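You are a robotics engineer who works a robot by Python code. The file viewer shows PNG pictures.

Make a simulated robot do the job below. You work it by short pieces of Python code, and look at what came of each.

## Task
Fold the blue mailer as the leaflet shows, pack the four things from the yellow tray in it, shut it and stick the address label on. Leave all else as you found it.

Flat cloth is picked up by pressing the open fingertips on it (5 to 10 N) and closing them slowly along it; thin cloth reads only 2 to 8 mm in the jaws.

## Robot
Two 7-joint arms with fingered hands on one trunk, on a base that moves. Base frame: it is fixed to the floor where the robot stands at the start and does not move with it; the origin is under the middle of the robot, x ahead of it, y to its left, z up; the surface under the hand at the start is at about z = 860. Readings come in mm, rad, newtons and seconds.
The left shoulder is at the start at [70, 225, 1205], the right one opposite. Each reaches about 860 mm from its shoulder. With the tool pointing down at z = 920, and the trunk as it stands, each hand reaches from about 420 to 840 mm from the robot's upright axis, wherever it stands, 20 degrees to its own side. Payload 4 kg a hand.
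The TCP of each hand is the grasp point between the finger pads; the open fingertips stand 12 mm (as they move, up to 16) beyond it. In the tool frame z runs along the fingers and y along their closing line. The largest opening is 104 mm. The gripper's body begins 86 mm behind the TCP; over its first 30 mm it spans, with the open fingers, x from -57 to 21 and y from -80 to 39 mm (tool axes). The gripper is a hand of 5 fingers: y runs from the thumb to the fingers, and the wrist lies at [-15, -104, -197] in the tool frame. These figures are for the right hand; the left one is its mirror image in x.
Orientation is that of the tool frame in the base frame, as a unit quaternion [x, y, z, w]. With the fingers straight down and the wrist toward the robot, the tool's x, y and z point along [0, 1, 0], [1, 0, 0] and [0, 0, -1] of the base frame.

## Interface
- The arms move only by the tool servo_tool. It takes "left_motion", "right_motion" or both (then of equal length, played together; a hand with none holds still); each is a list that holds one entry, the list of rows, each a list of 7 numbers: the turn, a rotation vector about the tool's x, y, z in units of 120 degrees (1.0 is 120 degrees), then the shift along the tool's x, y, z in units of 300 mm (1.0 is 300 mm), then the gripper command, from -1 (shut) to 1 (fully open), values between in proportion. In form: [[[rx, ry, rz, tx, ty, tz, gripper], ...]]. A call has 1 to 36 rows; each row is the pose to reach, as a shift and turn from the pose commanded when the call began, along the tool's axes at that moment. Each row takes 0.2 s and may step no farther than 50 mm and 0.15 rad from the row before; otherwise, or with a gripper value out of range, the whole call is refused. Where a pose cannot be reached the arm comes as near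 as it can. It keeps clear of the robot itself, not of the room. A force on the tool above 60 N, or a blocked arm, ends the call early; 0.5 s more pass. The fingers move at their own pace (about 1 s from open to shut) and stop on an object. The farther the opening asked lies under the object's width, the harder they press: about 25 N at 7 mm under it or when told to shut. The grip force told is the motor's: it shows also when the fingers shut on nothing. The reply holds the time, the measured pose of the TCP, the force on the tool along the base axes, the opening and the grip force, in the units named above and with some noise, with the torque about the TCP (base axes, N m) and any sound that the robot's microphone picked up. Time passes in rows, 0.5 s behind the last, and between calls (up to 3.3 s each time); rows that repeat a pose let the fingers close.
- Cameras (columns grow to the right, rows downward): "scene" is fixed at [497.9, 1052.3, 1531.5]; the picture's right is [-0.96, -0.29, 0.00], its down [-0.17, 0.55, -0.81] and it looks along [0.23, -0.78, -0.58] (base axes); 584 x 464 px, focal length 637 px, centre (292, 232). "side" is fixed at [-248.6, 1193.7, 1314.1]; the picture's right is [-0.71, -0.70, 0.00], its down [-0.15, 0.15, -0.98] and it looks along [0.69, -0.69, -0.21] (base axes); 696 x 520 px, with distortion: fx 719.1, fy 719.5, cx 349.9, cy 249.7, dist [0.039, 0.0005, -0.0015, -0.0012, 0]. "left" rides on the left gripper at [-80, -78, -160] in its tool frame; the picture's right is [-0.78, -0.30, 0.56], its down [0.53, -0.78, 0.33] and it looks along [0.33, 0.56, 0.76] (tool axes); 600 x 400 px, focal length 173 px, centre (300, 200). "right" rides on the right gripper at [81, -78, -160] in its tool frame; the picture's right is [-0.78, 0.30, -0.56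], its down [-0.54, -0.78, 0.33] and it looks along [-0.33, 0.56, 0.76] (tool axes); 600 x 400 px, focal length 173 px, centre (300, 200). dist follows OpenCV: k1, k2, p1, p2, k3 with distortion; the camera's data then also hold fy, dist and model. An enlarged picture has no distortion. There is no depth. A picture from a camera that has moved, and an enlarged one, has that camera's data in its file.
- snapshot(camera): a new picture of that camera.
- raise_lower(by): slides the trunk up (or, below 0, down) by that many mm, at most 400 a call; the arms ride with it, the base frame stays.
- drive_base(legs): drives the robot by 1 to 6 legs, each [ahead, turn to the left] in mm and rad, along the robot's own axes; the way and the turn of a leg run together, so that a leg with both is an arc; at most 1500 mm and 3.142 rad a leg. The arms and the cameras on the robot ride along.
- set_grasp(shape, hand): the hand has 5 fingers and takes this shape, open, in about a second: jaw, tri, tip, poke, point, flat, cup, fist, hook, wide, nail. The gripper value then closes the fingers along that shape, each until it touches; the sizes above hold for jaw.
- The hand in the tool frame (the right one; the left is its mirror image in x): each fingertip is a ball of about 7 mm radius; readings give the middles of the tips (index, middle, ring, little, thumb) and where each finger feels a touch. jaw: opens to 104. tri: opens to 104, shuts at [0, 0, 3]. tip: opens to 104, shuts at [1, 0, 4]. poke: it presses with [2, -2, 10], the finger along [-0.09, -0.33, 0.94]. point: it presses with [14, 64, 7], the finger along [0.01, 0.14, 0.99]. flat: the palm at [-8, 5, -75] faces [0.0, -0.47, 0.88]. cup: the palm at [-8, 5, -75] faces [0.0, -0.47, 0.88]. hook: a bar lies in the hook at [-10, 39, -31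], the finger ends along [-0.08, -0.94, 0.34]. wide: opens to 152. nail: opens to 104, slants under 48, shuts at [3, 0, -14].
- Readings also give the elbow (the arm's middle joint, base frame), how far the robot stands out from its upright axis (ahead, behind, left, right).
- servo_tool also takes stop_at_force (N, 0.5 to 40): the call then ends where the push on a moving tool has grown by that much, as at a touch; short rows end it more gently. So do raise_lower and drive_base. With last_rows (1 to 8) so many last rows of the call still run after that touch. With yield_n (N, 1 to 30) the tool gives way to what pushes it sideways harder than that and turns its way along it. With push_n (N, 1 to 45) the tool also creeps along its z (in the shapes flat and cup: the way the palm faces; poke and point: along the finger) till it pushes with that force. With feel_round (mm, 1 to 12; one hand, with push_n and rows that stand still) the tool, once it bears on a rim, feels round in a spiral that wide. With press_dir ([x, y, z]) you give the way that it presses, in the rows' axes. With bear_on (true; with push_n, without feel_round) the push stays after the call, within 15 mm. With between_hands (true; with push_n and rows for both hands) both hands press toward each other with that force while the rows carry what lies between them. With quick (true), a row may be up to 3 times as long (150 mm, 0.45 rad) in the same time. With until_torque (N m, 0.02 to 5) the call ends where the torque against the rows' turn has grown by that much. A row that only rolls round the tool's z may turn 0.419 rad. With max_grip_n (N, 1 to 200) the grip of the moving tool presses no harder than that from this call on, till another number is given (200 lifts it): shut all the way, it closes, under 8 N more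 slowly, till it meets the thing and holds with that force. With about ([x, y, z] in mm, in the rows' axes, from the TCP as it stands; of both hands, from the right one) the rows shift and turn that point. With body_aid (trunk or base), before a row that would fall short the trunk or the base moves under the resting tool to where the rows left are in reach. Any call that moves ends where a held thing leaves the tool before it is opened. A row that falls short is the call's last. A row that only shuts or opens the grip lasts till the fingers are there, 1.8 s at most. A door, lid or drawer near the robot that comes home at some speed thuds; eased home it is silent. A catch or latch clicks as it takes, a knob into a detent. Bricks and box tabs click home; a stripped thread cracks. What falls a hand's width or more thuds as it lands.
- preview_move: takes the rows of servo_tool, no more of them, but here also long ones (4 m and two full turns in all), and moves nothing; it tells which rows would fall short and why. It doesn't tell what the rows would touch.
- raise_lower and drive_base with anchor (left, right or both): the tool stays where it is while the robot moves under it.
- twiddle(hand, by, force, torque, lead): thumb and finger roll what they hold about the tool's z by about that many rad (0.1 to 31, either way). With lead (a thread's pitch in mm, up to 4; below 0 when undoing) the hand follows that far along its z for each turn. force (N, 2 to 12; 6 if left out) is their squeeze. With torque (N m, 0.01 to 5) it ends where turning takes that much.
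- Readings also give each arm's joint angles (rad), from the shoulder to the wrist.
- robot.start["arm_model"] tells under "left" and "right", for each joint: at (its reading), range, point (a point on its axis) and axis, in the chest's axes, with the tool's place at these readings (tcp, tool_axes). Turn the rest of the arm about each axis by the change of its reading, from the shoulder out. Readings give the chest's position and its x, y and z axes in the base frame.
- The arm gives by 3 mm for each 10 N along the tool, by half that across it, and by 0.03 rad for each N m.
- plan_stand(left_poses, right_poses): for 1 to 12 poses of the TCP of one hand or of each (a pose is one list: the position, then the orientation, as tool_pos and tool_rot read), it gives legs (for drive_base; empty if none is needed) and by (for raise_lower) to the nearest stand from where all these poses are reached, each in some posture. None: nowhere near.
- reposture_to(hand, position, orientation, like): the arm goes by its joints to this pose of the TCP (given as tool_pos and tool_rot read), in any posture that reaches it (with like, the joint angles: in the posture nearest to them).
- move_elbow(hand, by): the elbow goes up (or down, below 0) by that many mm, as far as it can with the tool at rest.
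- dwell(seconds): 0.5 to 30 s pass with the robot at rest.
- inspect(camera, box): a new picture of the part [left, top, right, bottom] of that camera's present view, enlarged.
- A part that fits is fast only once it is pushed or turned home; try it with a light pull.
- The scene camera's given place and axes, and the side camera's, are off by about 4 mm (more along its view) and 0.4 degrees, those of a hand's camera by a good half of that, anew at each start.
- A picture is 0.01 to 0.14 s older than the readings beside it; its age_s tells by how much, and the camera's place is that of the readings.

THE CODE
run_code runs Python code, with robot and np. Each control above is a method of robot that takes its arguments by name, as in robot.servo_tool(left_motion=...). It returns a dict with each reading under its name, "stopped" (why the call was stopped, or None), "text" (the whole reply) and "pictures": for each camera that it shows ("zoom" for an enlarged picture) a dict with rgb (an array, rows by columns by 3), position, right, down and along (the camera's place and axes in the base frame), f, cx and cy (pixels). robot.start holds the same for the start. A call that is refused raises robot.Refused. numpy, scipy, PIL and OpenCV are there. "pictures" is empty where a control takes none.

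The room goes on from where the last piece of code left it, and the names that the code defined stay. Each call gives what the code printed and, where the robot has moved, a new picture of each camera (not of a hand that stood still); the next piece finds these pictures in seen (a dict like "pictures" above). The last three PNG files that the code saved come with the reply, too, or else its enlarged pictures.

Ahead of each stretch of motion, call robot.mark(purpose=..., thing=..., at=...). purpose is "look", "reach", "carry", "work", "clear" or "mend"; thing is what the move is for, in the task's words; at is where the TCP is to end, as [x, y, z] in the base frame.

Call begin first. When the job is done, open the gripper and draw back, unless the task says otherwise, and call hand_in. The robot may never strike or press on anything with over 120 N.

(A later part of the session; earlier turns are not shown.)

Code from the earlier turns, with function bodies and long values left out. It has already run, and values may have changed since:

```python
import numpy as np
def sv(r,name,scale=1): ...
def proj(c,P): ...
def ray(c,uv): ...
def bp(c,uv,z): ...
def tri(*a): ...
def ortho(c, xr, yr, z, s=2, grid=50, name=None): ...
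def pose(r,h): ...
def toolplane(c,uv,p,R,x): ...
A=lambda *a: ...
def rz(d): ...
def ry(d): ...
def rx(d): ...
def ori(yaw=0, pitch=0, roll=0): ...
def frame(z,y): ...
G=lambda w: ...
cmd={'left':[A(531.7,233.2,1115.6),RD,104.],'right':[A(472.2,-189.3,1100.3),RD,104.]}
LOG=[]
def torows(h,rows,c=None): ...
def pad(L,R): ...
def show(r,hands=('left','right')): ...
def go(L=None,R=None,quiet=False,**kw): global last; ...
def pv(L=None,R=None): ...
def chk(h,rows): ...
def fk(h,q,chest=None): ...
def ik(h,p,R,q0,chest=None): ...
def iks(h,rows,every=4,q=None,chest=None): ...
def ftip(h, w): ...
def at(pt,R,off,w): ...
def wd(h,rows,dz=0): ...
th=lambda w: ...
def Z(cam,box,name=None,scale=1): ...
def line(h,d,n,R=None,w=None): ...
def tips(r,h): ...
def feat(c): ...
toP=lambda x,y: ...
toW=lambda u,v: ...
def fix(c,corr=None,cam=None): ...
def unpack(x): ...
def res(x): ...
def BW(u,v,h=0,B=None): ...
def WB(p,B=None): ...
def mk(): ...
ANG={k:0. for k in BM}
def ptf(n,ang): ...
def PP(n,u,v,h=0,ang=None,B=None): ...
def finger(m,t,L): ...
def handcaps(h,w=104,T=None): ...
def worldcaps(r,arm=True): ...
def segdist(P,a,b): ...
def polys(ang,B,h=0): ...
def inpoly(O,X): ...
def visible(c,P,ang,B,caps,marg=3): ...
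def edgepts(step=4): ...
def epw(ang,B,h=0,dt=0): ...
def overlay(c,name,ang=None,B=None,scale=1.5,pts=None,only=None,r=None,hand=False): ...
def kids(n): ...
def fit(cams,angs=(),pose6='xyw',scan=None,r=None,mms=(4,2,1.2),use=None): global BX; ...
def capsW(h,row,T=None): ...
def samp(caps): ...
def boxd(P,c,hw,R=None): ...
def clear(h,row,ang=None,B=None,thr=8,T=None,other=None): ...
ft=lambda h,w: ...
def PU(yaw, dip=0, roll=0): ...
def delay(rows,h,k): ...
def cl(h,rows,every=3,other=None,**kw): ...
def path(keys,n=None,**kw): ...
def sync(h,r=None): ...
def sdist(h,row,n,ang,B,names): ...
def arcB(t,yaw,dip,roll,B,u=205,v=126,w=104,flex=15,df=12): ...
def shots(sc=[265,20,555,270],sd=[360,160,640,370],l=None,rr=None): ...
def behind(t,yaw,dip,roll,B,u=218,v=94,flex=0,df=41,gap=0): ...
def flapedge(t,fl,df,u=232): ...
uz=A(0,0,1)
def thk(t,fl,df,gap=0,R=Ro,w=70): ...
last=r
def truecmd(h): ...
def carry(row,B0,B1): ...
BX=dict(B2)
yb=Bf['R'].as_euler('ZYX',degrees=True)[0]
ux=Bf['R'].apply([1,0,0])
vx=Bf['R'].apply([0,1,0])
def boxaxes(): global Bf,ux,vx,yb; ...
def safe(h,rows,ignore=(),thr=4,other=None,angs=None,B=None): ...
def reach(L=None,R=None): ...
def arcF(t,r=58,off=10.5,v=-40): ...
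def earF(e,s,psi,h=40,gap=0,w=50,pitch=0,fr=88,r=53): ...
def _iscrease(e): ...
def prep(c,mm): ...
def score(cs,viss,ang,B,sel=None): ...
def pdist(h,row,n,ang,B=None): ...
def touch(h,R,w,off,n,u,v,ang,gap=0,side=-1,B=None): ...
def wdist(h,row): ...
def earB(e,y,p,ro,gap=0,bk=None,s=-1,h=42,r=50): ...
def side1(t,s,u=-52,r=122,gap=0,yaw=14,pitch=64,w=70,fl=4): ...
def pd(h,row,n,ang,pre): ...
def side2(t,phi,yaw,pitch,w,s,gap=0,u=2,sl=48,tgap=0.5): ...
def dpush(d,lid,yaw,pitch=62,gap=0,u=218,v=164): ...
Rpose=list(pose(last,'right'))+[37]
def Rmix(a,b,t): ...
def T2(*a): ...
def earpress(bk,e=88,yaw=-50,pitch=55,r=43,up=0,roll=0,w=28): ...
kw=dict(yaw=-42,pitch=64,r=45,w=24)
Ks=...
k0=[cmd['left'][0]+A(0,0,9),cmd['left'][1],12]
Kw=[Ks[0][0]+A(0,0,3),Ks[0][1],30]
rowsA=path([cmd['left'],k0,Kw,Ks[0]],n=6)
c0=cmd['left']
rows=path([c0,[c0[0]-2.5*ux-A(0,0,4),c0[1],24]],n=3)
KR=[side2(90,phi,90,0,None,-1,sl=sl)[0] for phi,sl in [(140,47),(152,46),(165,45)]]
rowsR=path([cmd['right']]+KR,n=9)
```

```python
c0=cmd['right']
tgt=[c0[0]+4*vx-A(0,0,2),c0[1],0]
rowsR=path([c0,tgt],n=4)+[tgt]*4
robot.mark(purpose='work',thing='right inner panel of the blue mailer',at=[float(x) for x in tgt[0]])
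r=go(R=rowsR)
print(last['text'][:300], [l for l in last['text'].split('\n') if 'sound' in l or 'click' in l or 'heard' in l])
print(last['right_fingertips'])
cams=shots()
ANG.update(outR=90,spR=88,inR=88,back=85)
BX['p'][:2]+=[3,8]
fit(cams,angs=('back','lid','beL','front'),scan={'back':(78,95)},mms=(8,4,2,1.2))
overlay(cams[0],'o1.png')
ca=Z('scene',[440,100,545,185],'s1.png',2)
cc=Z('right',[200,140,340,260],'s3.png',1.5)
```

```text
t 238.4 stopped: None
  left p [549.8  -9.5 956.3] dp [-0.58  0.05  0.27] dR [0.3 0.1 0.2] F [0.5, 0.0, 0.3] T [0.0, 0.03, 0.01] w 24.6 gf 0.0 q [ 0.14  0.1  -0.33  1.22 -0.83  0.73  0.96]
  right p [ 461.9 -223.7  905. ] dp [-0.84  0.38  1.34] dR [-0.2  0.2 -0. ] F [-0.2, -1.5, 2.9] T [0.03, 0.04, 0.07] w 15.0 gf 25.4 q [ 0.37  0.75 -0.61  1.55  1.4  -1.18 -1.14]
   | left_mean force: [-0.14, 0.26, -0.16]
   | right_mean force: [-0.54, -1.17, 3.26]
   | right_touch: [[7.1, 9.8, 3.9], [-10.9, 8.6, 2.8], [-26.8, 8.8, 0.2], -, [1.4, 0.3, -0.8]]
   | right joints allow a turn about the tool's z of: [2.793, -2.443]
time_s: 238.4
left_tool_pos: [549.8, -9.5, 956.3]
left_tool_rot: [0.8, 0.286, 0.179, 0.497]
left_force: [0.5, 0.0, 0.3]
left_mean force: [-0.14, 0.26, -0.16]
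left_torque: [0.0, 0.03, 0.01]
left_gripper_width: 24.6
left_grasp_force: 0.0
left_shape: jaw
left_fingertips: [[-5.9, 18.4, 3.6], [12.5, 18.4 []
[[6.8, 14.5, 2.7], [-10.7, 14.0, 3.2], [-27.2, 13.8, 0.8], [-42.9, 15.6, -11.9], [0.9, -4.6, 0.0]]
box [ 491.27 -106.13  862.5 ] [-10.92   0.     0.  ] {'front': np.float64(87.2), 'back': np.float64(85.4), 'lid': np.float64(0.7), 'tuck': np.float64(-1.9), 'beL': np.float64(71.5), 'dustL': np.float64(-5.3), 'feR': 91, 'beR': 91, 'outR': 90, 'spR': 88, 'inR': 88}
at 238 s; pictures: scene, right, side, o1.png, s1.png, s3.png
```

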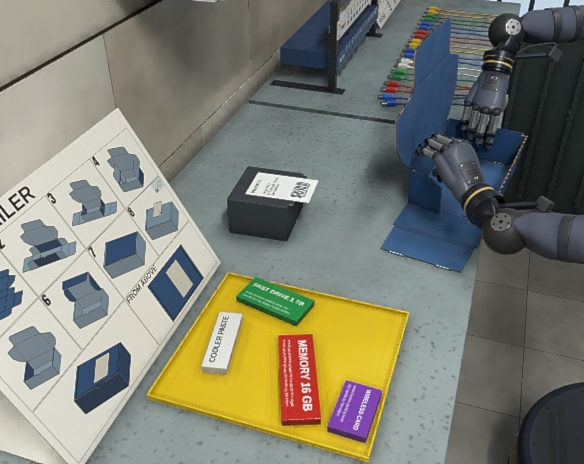

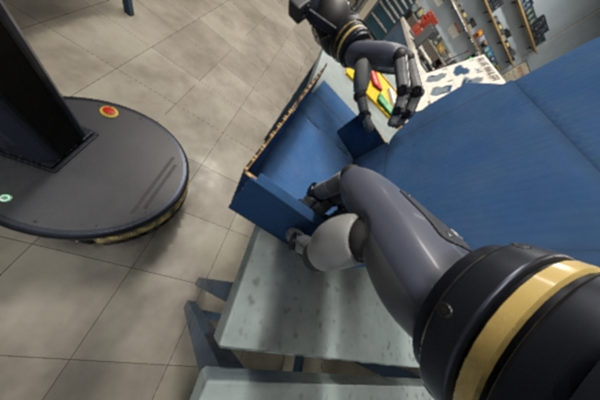

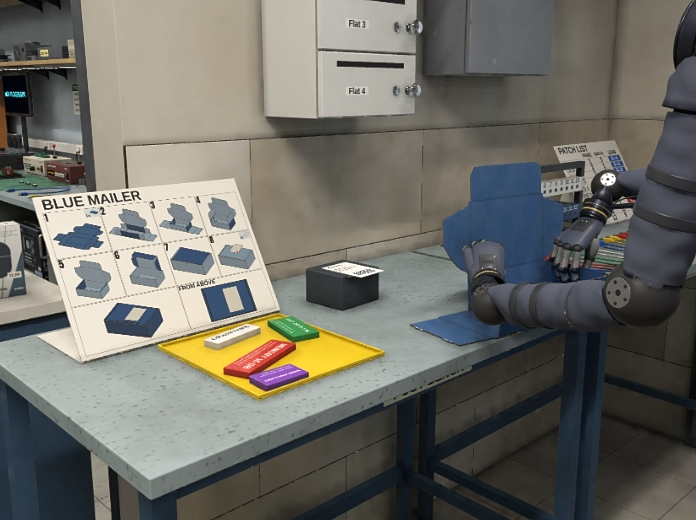

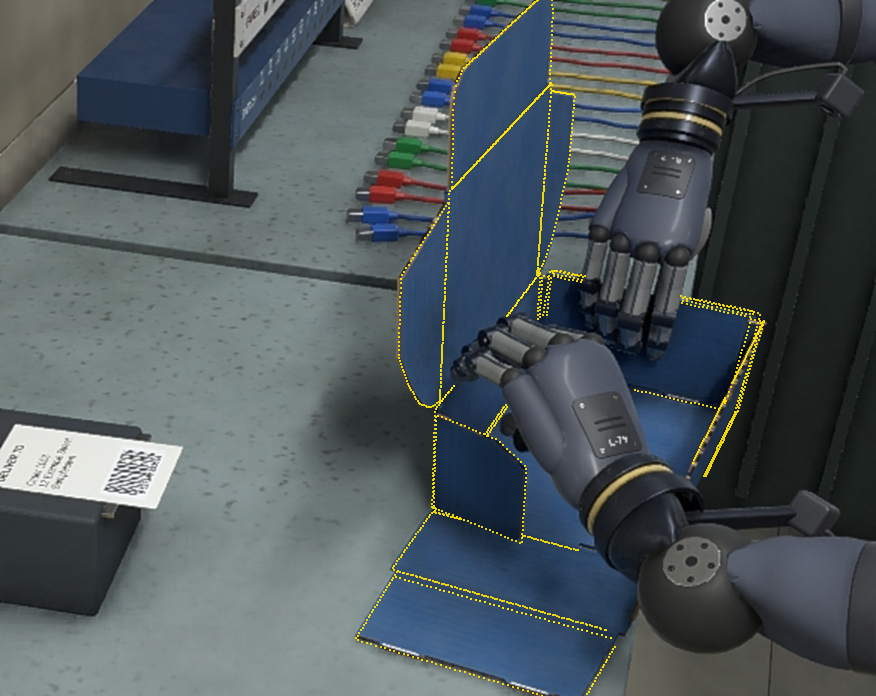

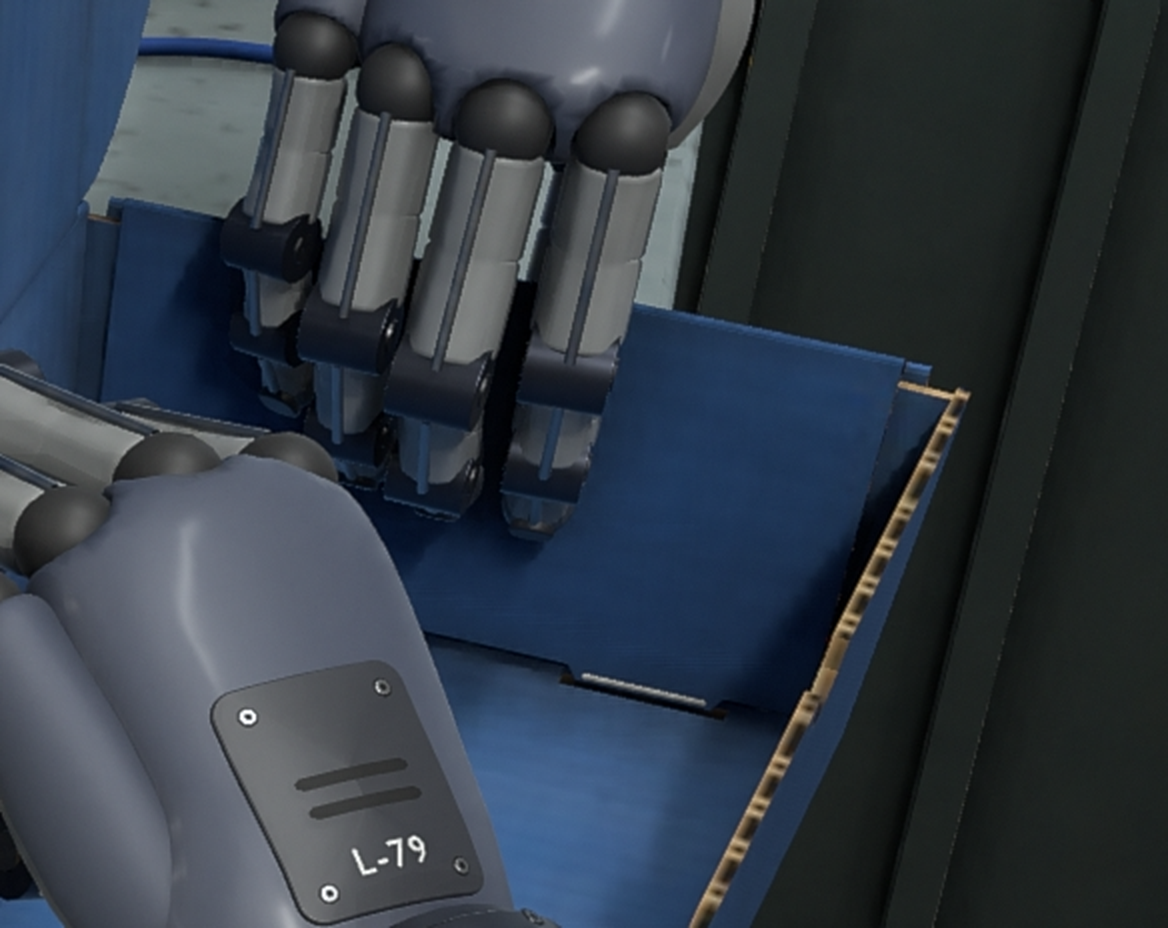

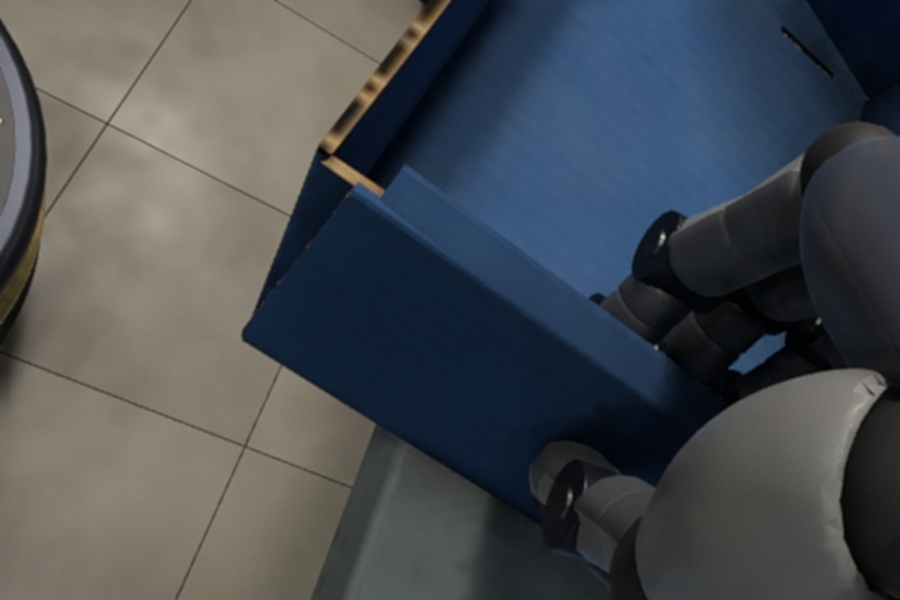

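```python
print(last['text'])
print([ (r_['time_s'],[k for k in r_ if 'sound' in k or 'hear' in k]) for r_ in LOG if any('sound' in k or 'hear' in k for k in r_)])
ca=Z('scene',[485,150,525,180],'s1.png',2)
cb=Z('left',[440,95,600,200],'s2.png',2)
cc=Z('scene',[505,120,540,148],'s3.png',2)
```

```text
time_s: 238.4
left_tool_pos: [549.8, -9.5, 956.3]
left_tool_rot: [0.8, 0.286, 0.179, 0.497]
left_force: [0.5, 0.0, 0.3]
left_mean force: [-0.14, 0.26, -0.16]
left_torque: [0.0, 0.03, 0.01]
left_gripper_width: 24.6
left_grasp_force: 0.0
left_shape: jaw
left_fingertips: [[-5.9, 18.4, 3.6], [12.5, 18.4, 4.6], [27.1, 19.6, 1.2], [41.9, 20.9, -12.3], [-0.2, -19.3, 2.6]]
left_joint angles: [0.14, 0.099, -0.33, 1.223, -0.833, 0.735, 0.956]
left_elbow: [134.5, 252.5, 1042.2]
right_tool_pos: [461.9, -223.7, 905.0]
right_tool_rot: [0.075, 0.997, -0.002, -0.002]
right_force: [-0.2, -1.5, 2.9]
right_mean force: [-0.54, -1.17, 3.26]
right_torque: [0.03, 0.04, 0.07]
right_gripper_width: 15.0
right_grasp_force: 25.4
right_shape: jaw
right_fingertips: [[6.8, 14.5, 2.7], [-10.7, 14.0, 3.2], [-27.2, 13.8, 0.8], [-42.9, 15.6, -11.9], [0.9, -4.6, 0.0]]
right_touch: [[7.1, 9.8, 3.9], [-10.9, 8.6, 2.8], [-26.8, 8.8, 0.2], -, [1.4, 0.3, -0.8]]
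right_joint angles: [0.368, 0.747, -0.606, 1.555, 1.395, -1.183, -1.14]
right_elbow: [171.0, -440.0, 1141.4]
right joints allow a turn about the tool's z of: [2.793, -2.443]
trunk travel left (down, up): [-862.0, 78.0]
robot x, y, heading: [4.0, 2.1, -0.001]
stands out: [592.0, 270.0, 316.0, 521.0]
chest position: [-0.8, 0.5, 1366.5]
chest axes: [[1.0, 0.0, 0.0003], [0.0, 1.0, 0.0002], [-0.0003, -0.0002, 1.0]]
[]
at 238 s; pictures: s1.png, s2.png, s3.png
```

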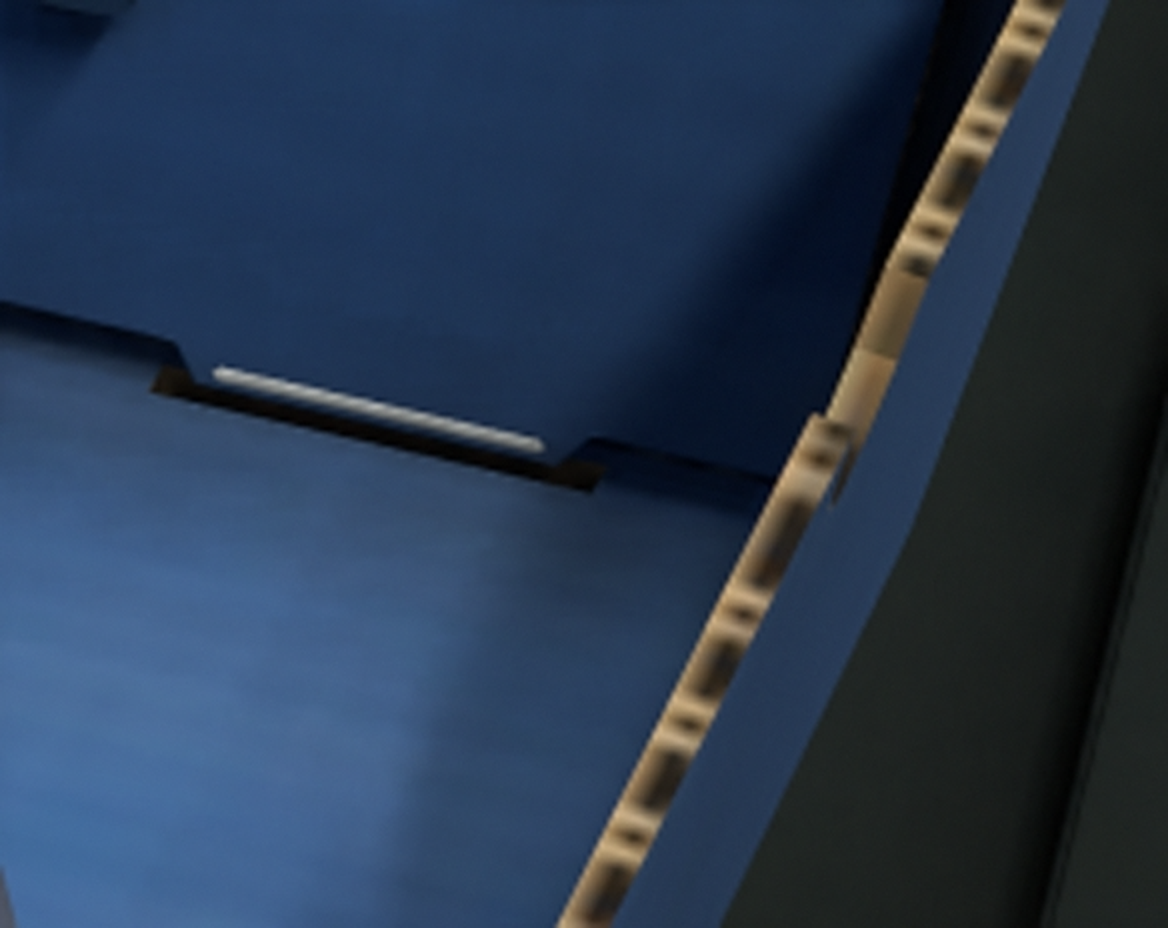

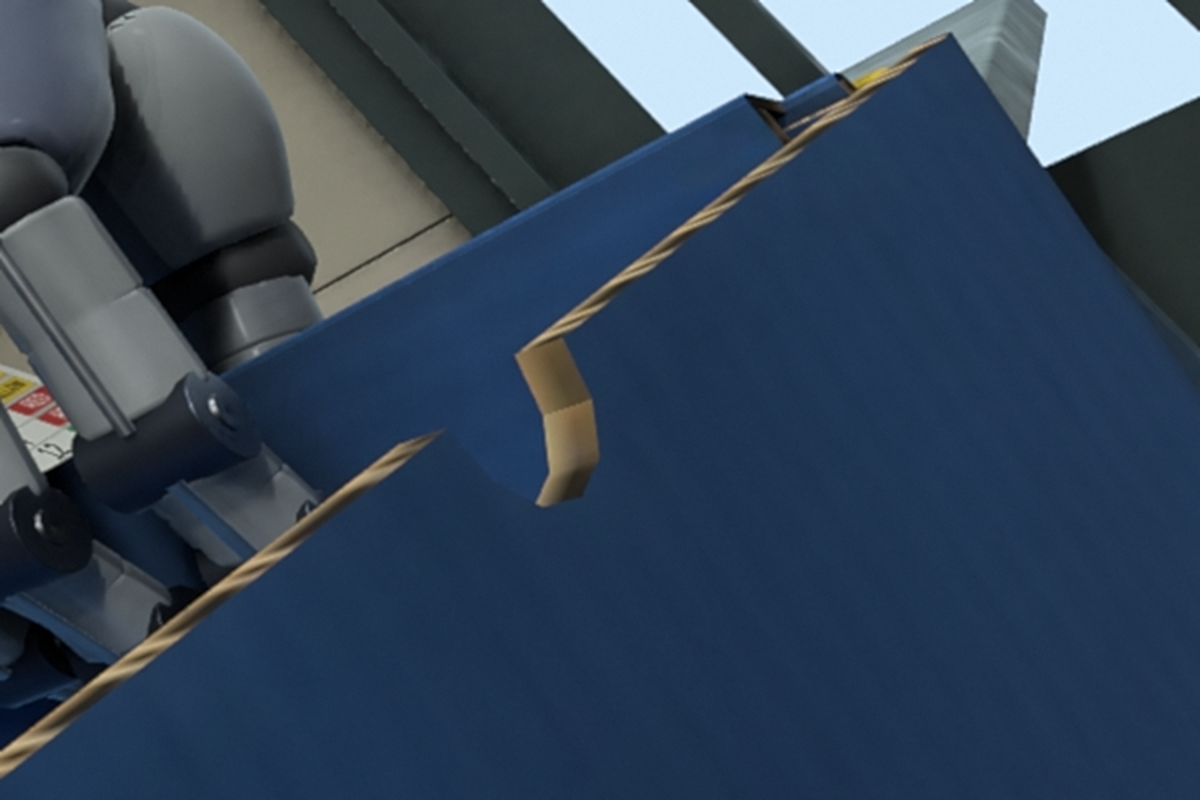

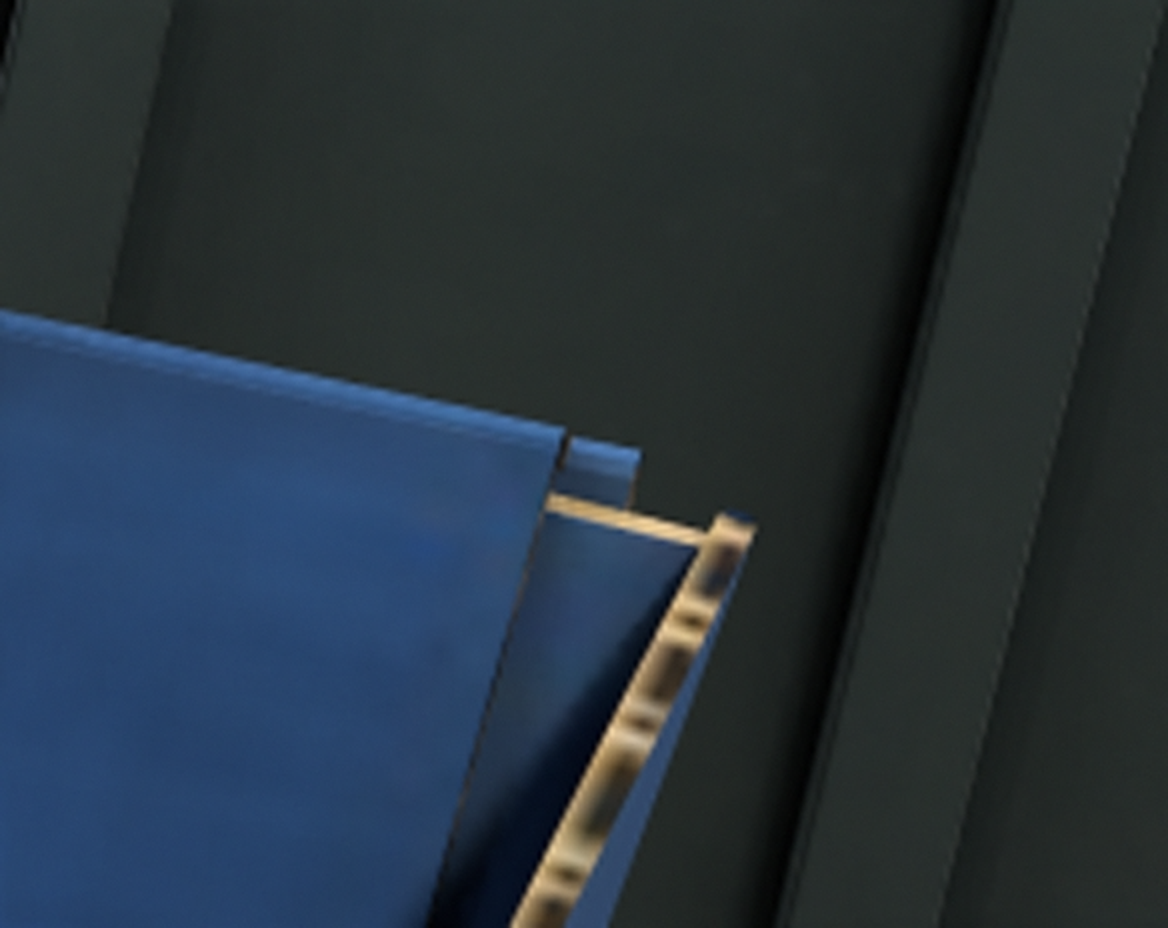

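```python
boxaxes(); ANG.update(spR=65,inR=114)
Rpose=list(pose(last,'right'))+[10]
print(WB(cmd['left'][0]),[WB(t).round(1) for t in tips(last,'left')])
kw=dict(yaw=-42,pitch=64,r=43,w=24)
Ks=[earpress(85.4,71.5,up=5,**kw)[0],earpress(85.6,71.5,up=-0.5,**kw)[0],earpress(88,73,up=-3,**kw)[0],earpress(90,75,up=-5,**kw)[0]]
k0=[cmd['left'][0]+A(0,0,10)-1*vx,cmd['left'][1],24]
rowsA=path([cmd['left'],k0,Ks[0],Ks[1]],n=7)
cl('left',rowsA,every=1,other=[Rpose],thr=12)
print(clear('left',Ks[-1],ang=dict(ANG,back=90,beL=75),thr=20,other=Rpose),[WB(k[0]).round(1) for k in Ks])
```

```text
[ 39.76 106.02  93.53] [array([ 44.1,  94.1, 108.7]), array([ 56.6, 107.7, 108.3]), array([ 64. , 120.6, 110.9]), array([ 64.5, 139.3, 118.1]), array([ 34.3, 109.8,  75.3])]
  left 0 {'feL': ('ring', 10.6), 'beL': ('th2', 8.3)}
  left 1 {'beL': ('th2', 11.8)}
  left 2 {'beL': ('th2', 9.8)}
  left 3 {'beL': ('th2', 4.9), 'dustL': ('ring3', 7.8)}
  left 4 {'beL': ('th2', 3.9), 'dustL': ('ring3', 2.8)}
  left 5 {'beL': ('th2', 2.0), 'dustL': ('ring3', 1.7)}
  left 6 {'beL': ('th2', -1.3), 'dustL': ('ring3', 1.7)}
{'lid': ('mid3', 8.4), 'beL': ('th3', -5.3), 'dustL': ('ring3', -1.5)} [array([ 55. , 122.3, 106.6]), array([ 54.8, 122.3, 101. ]), array([ 51.3, 121.3,  97. ]), array([ 48.2, 119.8,  93.7])]
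at 238 s; pictures: none, as the robot has not moved
```

```python
kw=dict(yaw=-41,pitch=64,r=45,w=24)
Ks=[earpress(85.4,71.5,up=5,**kw)[0],earpress(85.6,71.5,up=-0.5,**kw)[0],earpress(88,73,up=-3,**kw)[0],earpress(90,75,up=-5,**kw)[0]]
rowsA=path([cmd['left'],k0,Ks[0],Ks[1]],n=6)+path(Ks[1:],n=5)
rowsA+= [rowsA[-1]]*2
if reach(L=rowsA):
    robot.mark(purpose='mend',thing='back wall of the blue mailer',at=[float(x) for x in Ks[-1][0]])
    r=go(L=rowsA,R=[cmd['right']]*len(rowsA),max_grip_n=6)
    cams=shots()
    fit(cams,angs=('back','lid','beL','front'),scan={'back':(78,95)})
    overlay(cams[0],'o1.png')
    ca=Z('scene',[485,150,525,180],'s1.png',1.5)
    cb=Z('left',[240,180,400,330]);overlay(cb,'o2.png')
```

```text
t 241.5 stopped: None
  left p [558.3   3.1 960.8] dp [-1.45 -0.35  4.73] dR [ 0.3 -0.2  0.1] F [0.8, -0.5, 5.7] T [0.06, 0.01, -0.01] w 22.4 gf 0.1 q [ 0.18  0.13 -0.33  1.19 -0.81  0.77  0.98]
  right p [ 461.8 -223.   905. ] dp [-0.94  1.08  1.34] dR [-0.3  0.1 -0. ] F [0.0, 0.3, 3.0] T [0.01, -0.02, 0.05] w 12.5 gf 6.6 q [ 0.37  0.75 -0.61  1.56  1.39 -1.18 -1.14]
   | left_mean force: [0.86, -0.12, 4.69]
   | left_touch: [-, -, -, -, [1.7, -26.9, -0.6]]
   | right_mean force: [-0.49, 0.23, 3.05]
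   | right_touch: [[6.3, 8.3, 2.9], [-10.8, 8.7, 3.9], [-27.8, 8.4, 0.0], [-42.8, 7.0, -12.9], [0.4, -0.4, 1.5]]
   | left joints allow a turn about the tool's z of: [3.84, -1.745]
   | right joints allow a turn about the tool's z of: [2.793, -2.443]
box [ 490.85 -105.22  862.5 ] [-10.92   0.     0.  ] {'front': np.float64(87.9), 'back': np.float64(84.7), 'lid': np.float64(1.7), 'tuck': np.float64(-1.9), 'beL': np.float64(74.6), 'dustL': np.float64(-5.3), 'feR': 91, 'beR': 91, 'outR': 90, 'spR': 65, 'inR': 114}
at 241 s; pictures: scene, left, side, o1.png, s1.png, o2.png
```

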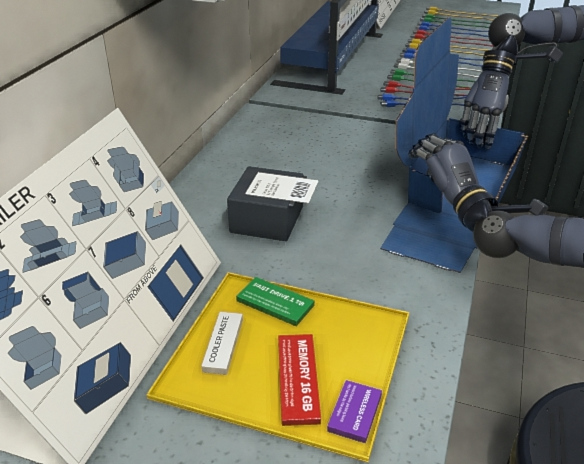

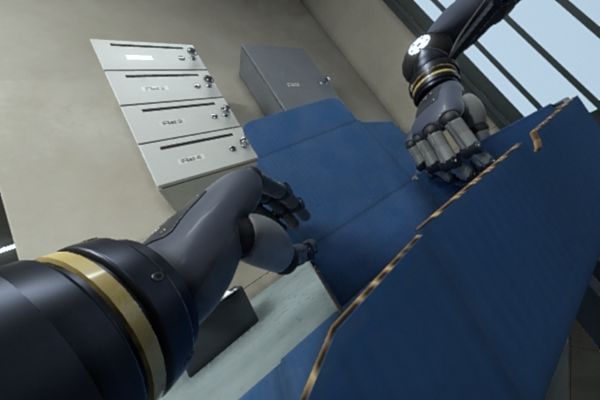

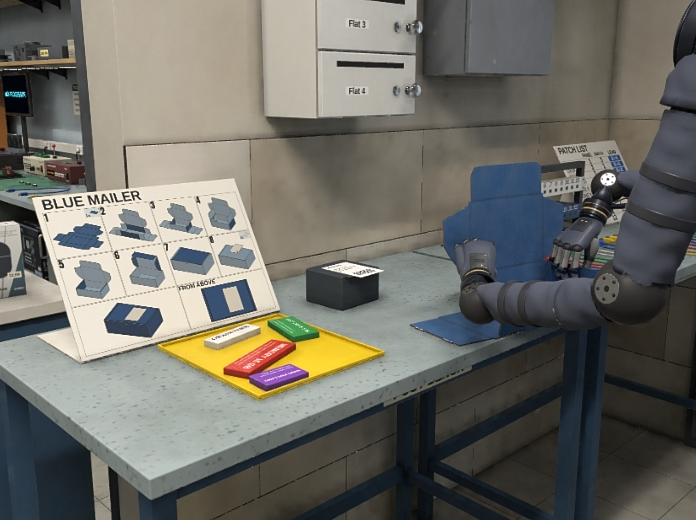

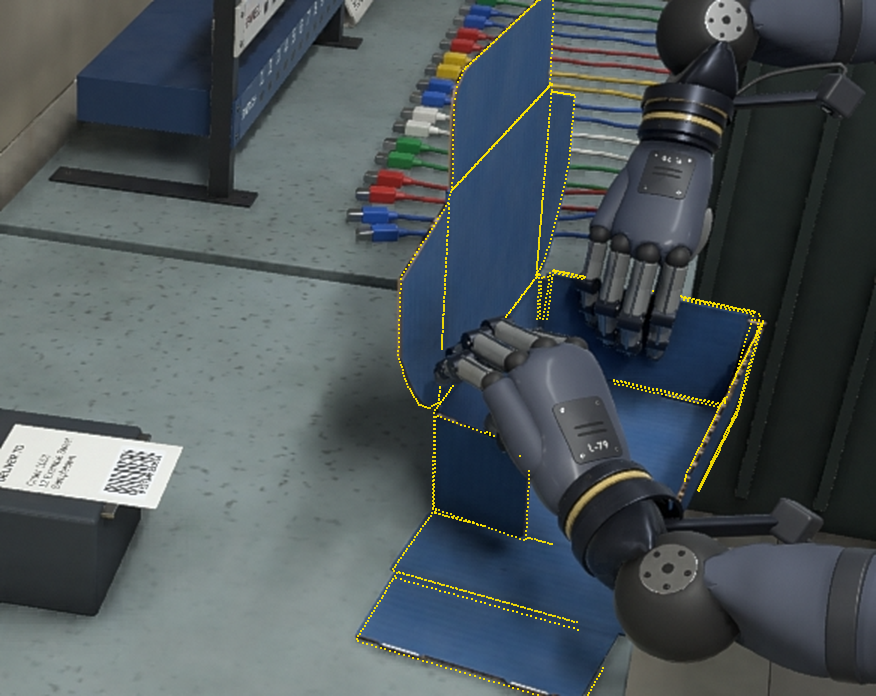

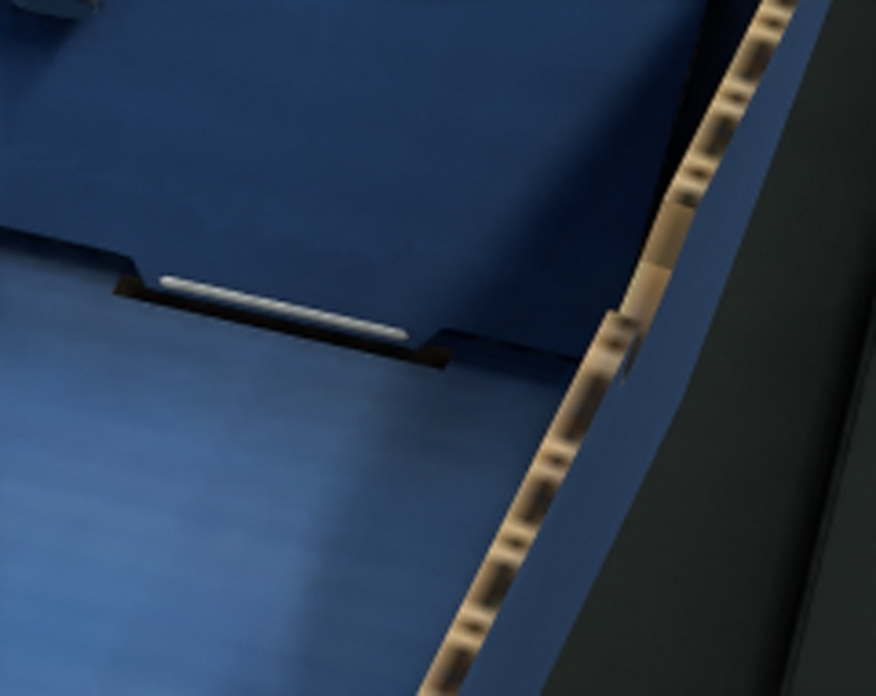

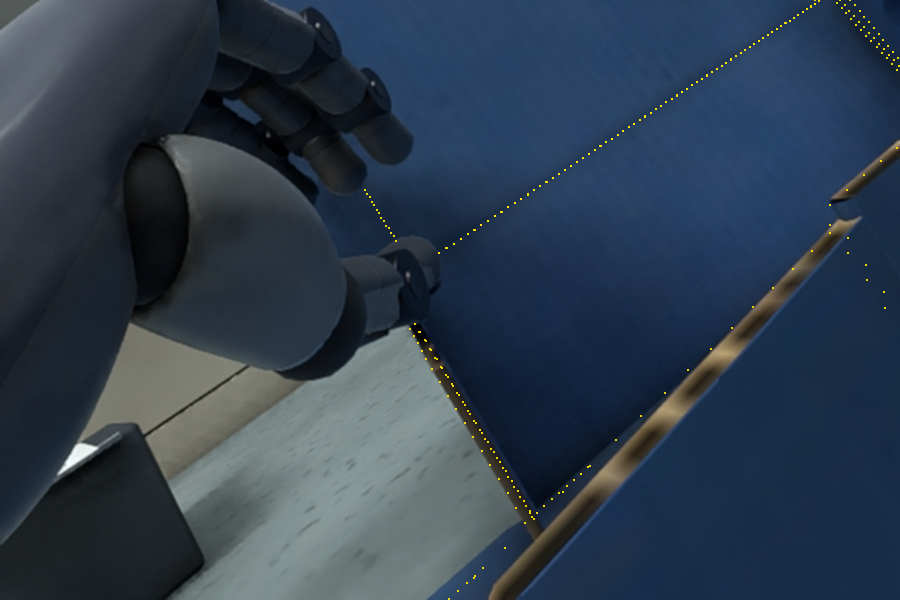

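```python
cR=cmd['right']; cL=cmd['left']
Ro=[cR[0]+4*vx,cR[1],20]
L1=[cL[0]-2*ux-A(0,0,3),cL[1],24]
rowsR=path([cR,Ro],n=2)+[Ro]*4
rowsR=[[x[0],x[1],20] for x in rowsR]
rowsL=[cL]*2+path([cL,L1],n=3)+[L1]
r=go(L=rowsL,R=rowsR,max_grip_n=200)
cams=shots()
fit(cams,angs=('back','lid','beL','front'),scan={'back':(78,95)})
overlay(cams[0],'o1.png')
ca=Z('scene',[485,150,525,180],'s1.png',1.5)
```

```text
t 243.3 stopped: None
  left p [556.2   2.9 952.6] dp [-1.59 -0.93 -0.47] dR [0.3 0.1 0.2] F [-0.9, 0.6, 0.3] T [-0.02, 0.03, -0.01] w 24.3 gf 0.1 q [ 0.18  0.13 -0.33  1.17 -0.81  0.78  0.96]
  right p [ 463.3 -220.9  903.8] dp [-0.2  -0.74  0.14] dR [-0.3  0.3 -0. ] F [-0.3, 0.4, 0.0] T [0.04, 0.0, 0.0] w 20.2 gf 0.2 q [ 0.37  0.74 -0.61  1.55  1.39 -1.18 -1.13]
   | right_touch: [[6.9, 13.5, 3.5], [-11.8, 13.2, 4.5], -, -, [0.4, -2.7, 1.8]]
   | left joints allow a turn about the tool's z of: [3.665, -1.745]
   | right joints allow a turn about the tool's z of: [2.793, -2.443]
box [ 492.13 -106.3   862.5 ] [-11.29   0.     0.  ] {'front': np.float64(88.0), 'back': np.float64(82.1), 'lid': np.float64(2.0), 'tuck': np.float64(-1.9), 'beL': np.float64(79.7), 'dustL': np.float64(-5.3), 'feR': 91, 'beR': 91, 'outR': 90, 'spR': 65, 'inR': 114}
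at 243 s; pictures: scene, right, left, side, o1.png, s1.png
```

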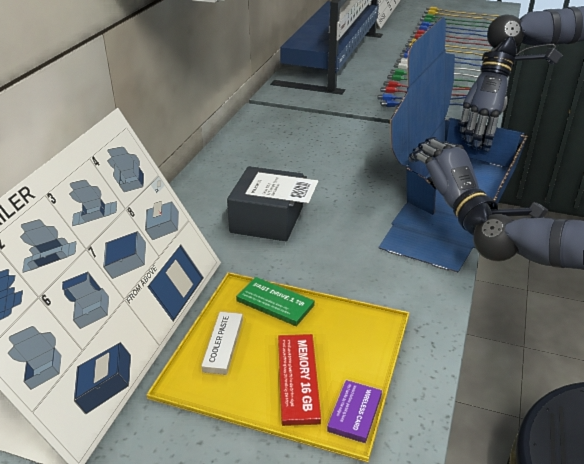

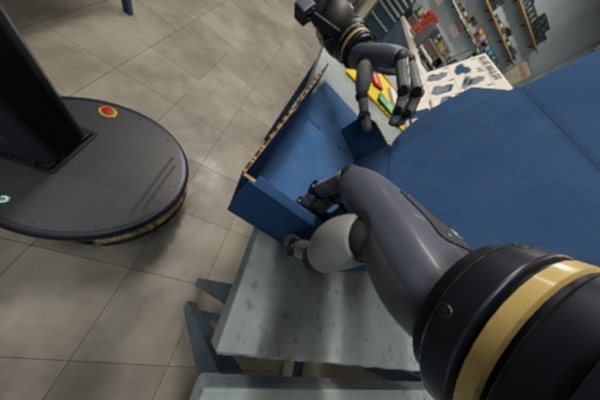

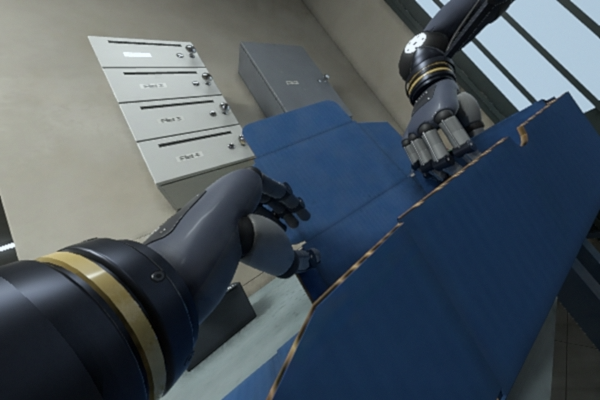

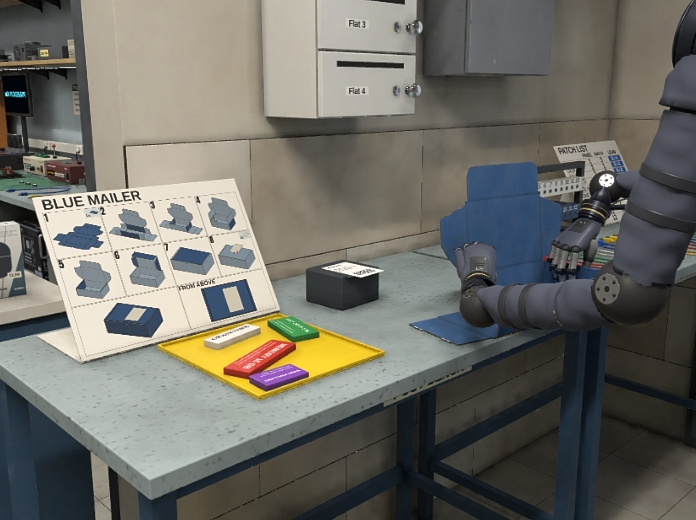

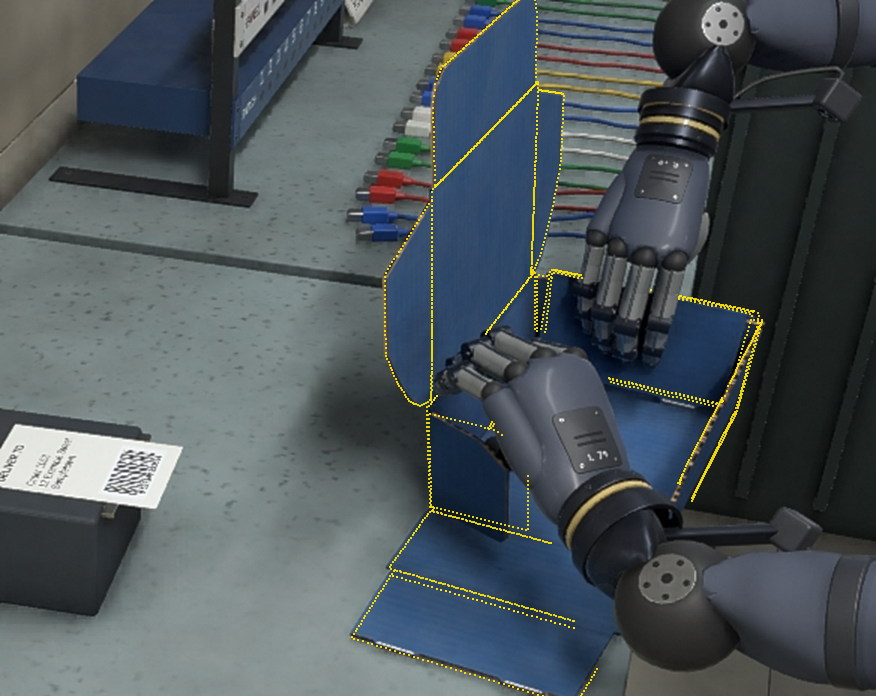

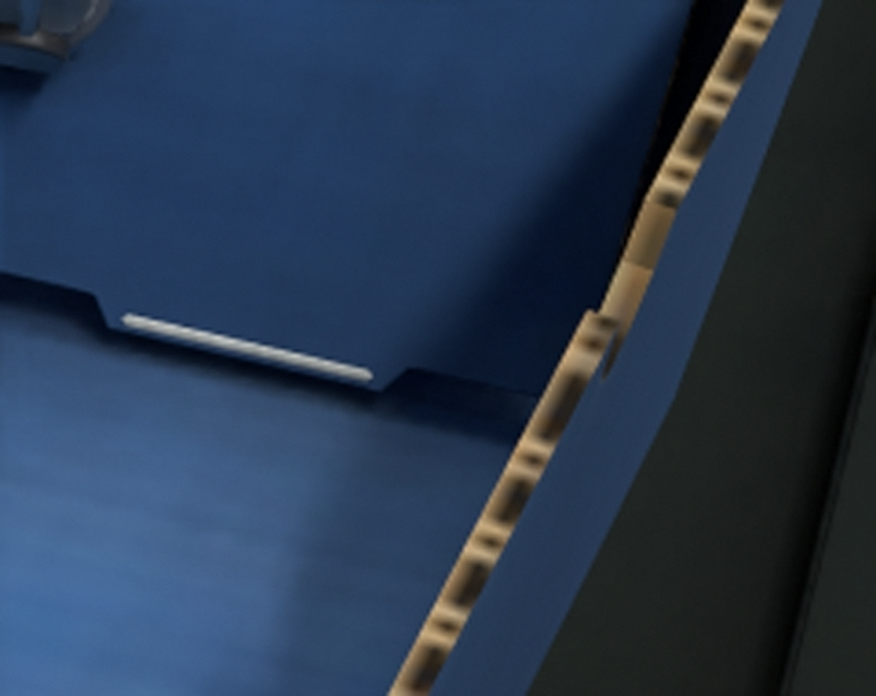

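```python
ANG.update(beL=55,spR=55,inR=112)
fit(cams,angs=('beL','back','lid'),scan={'beL':(35,70)})
boxaxes()
Rpose=list(pose(last,'right'))+[18]
def earpinch(bk,e,w,back=0,lean=28,r=50,hh=50):
    an=dict(ANG,back=bk,beL=e)
    P=PP('beL',77+hh,118+r,-1.5,an)
    a=PP('beL',77+hh,118,-1.5,an)-P; a/=np.linalg.norm(a)       # toward the root
    b=PP('beL',77,118+r,-1.5,an)-P; b/=np.linalg.norm(b)        # down the ear
    z=a*np.sin(np.radians(lean))+b*np.cos(np.radians(lean))
    y=np.cross(a,b); y*= -np.sign(y@vx)
    R=frame(z,y)
    return [P-z*back,R,w],an
for bk,e,w,bck in [(82,68,46,55),(82,68,46,25),(82,68,46,0),(82,72,3,0),(90,78,3,0)]:
    row,an=earpinch(bk,e,w,bck)
    print(bk,e,w,bck,WB(row[0]),clear('left',row,ang=an,thr=20,other=Rpose),round(wdist('left',row)))
print(np.round(row[1].as_matrix(),2), np.degrees((row[1]*cmd['left'][1].inv()).magnitude()))
```

```text
box [ 492.14 -106.51  862.5 ] [-11.28   0.     0.  ] {'front': np.float64(88.0), 'back': np.float64(82.2), 'lid': np.float64(1.8), 'tuck': np.float64(-1.9), 'beL': np.float64(60.9), 'dustL': np.float64(-5.3), 'feR': 91, 'beR': 91, 'outR': 90, 'spR': 55, 'inR': 112}
82 68 46 55 [ 21.66 147.79 107.31] {} 537
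82 68 46 25 [ 30.9  142.52  79.26] {} 557
82 68 46 0 [ 38.61 138.12  55.89] {} 574
82 72 3 0 [ 37.33 134.88  56.07] {'back': ('lit3', 13.7), 'lid': ('lit3', 13.8), 'beL': ('idx3', -0.4), 'dustL': ('lit3', 13.6)} 564
90 78 3 0 [ 28.4  129.86  50.  ] {'back': ('lit3', 13.3), 'lid': ('lit3', 13.0), 'beL': ('idx3', -0.4), 'dustL': ('lit3', 13.0)} 528
[[ 0.81 -0.4   0.43]
 [-0.35 -0.92 -0.19]
 [ 0.47 -0.   -0.88]] 78.73489209047517
at 243 s; pictures: none, as the robot has not moved
```

```python
c0=cmd['left']
preE,anE=earpinch(82,68,50,48)
k1=[c0[0]+A(0,0,26)-6*ux,c0[1],26]
k2=[BW(24,135,122),Rmix(c0[1],preE[1],0.5),42]
rowsA=path([c0,k1,k2,preE],vl=18,va=0.11)
print(len(rowsA))
cl('left',rowsA,every=1,other=[Rpose],thr=14,ang=dict(ANG,beL=66))
if safe('left',rowsA[3:],thr=4,other=[Rpose],angs=dict(ANG,beL=66)) and reach(L=rowsA):
    robot.mark(purpose='mend',thing='left back ear of the blue mailer',at=[float(x) for x in preE[0]])
    r=go(L=rowsA)
    cams=shots()
    ANG['beL']=68
    fit(cams,angs=('back','lid','beL','front'),scan={'beL':(45,90)})
    overlay(cams[0],'o1.png');overlay(cams[2],'o2.png')
```

```text
19
  left 0 {'beL': ('th2', -0.5)}
  left 1 {'beL': ('th2', 6.7)}
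t 247.5 stopped: None
  left p [543.9  32.8 963.3] dp [-0.26  0.23  0.04] dR [ 0.1 -0.   0.1] F [-0.5, 0.8, -0.4] T [-0.01, 0.01, -0.02] w 47.3 gf 0.0 q [ 0.86  0.42 -1.06  1.26 -1.51  1.18  1.41]
  right p [ 463.8 -219.6  903. ] dp [ 0.3   0.56 -0.66] dR [-0.2  0.2 -0. ] F [0.0, 0.1, 0.3] T [-0.01, -0.03, 0.0] w 18.7 gf 0.3 q [ 0.37  0.74 -0.61  1.55  1.38 -1.18 -1.13]
   | right_touch: [-, [-10.8, 12.2, 5.2], -, -, -]
   | left joints allow a turn about the tool's z of: [4.014, -1.571]
box [ 494.06 -109.38  862.5 ] [-11.43   0.     0.  ] {'front': np.float64(85.4), 'back': np.float64(83.3), 'lid': np.float64(1.2), 'tuck': np.float64(-1.9), 'beL': np.float64(64.9), 'dustL': np.float64(-5.3), 'feR': 91, 'beR': 91, 'outR': 90, 'spR': 55, 'inR': 112}
at 248 s; pictures: scene, left, side, o1.png, o2.png
```

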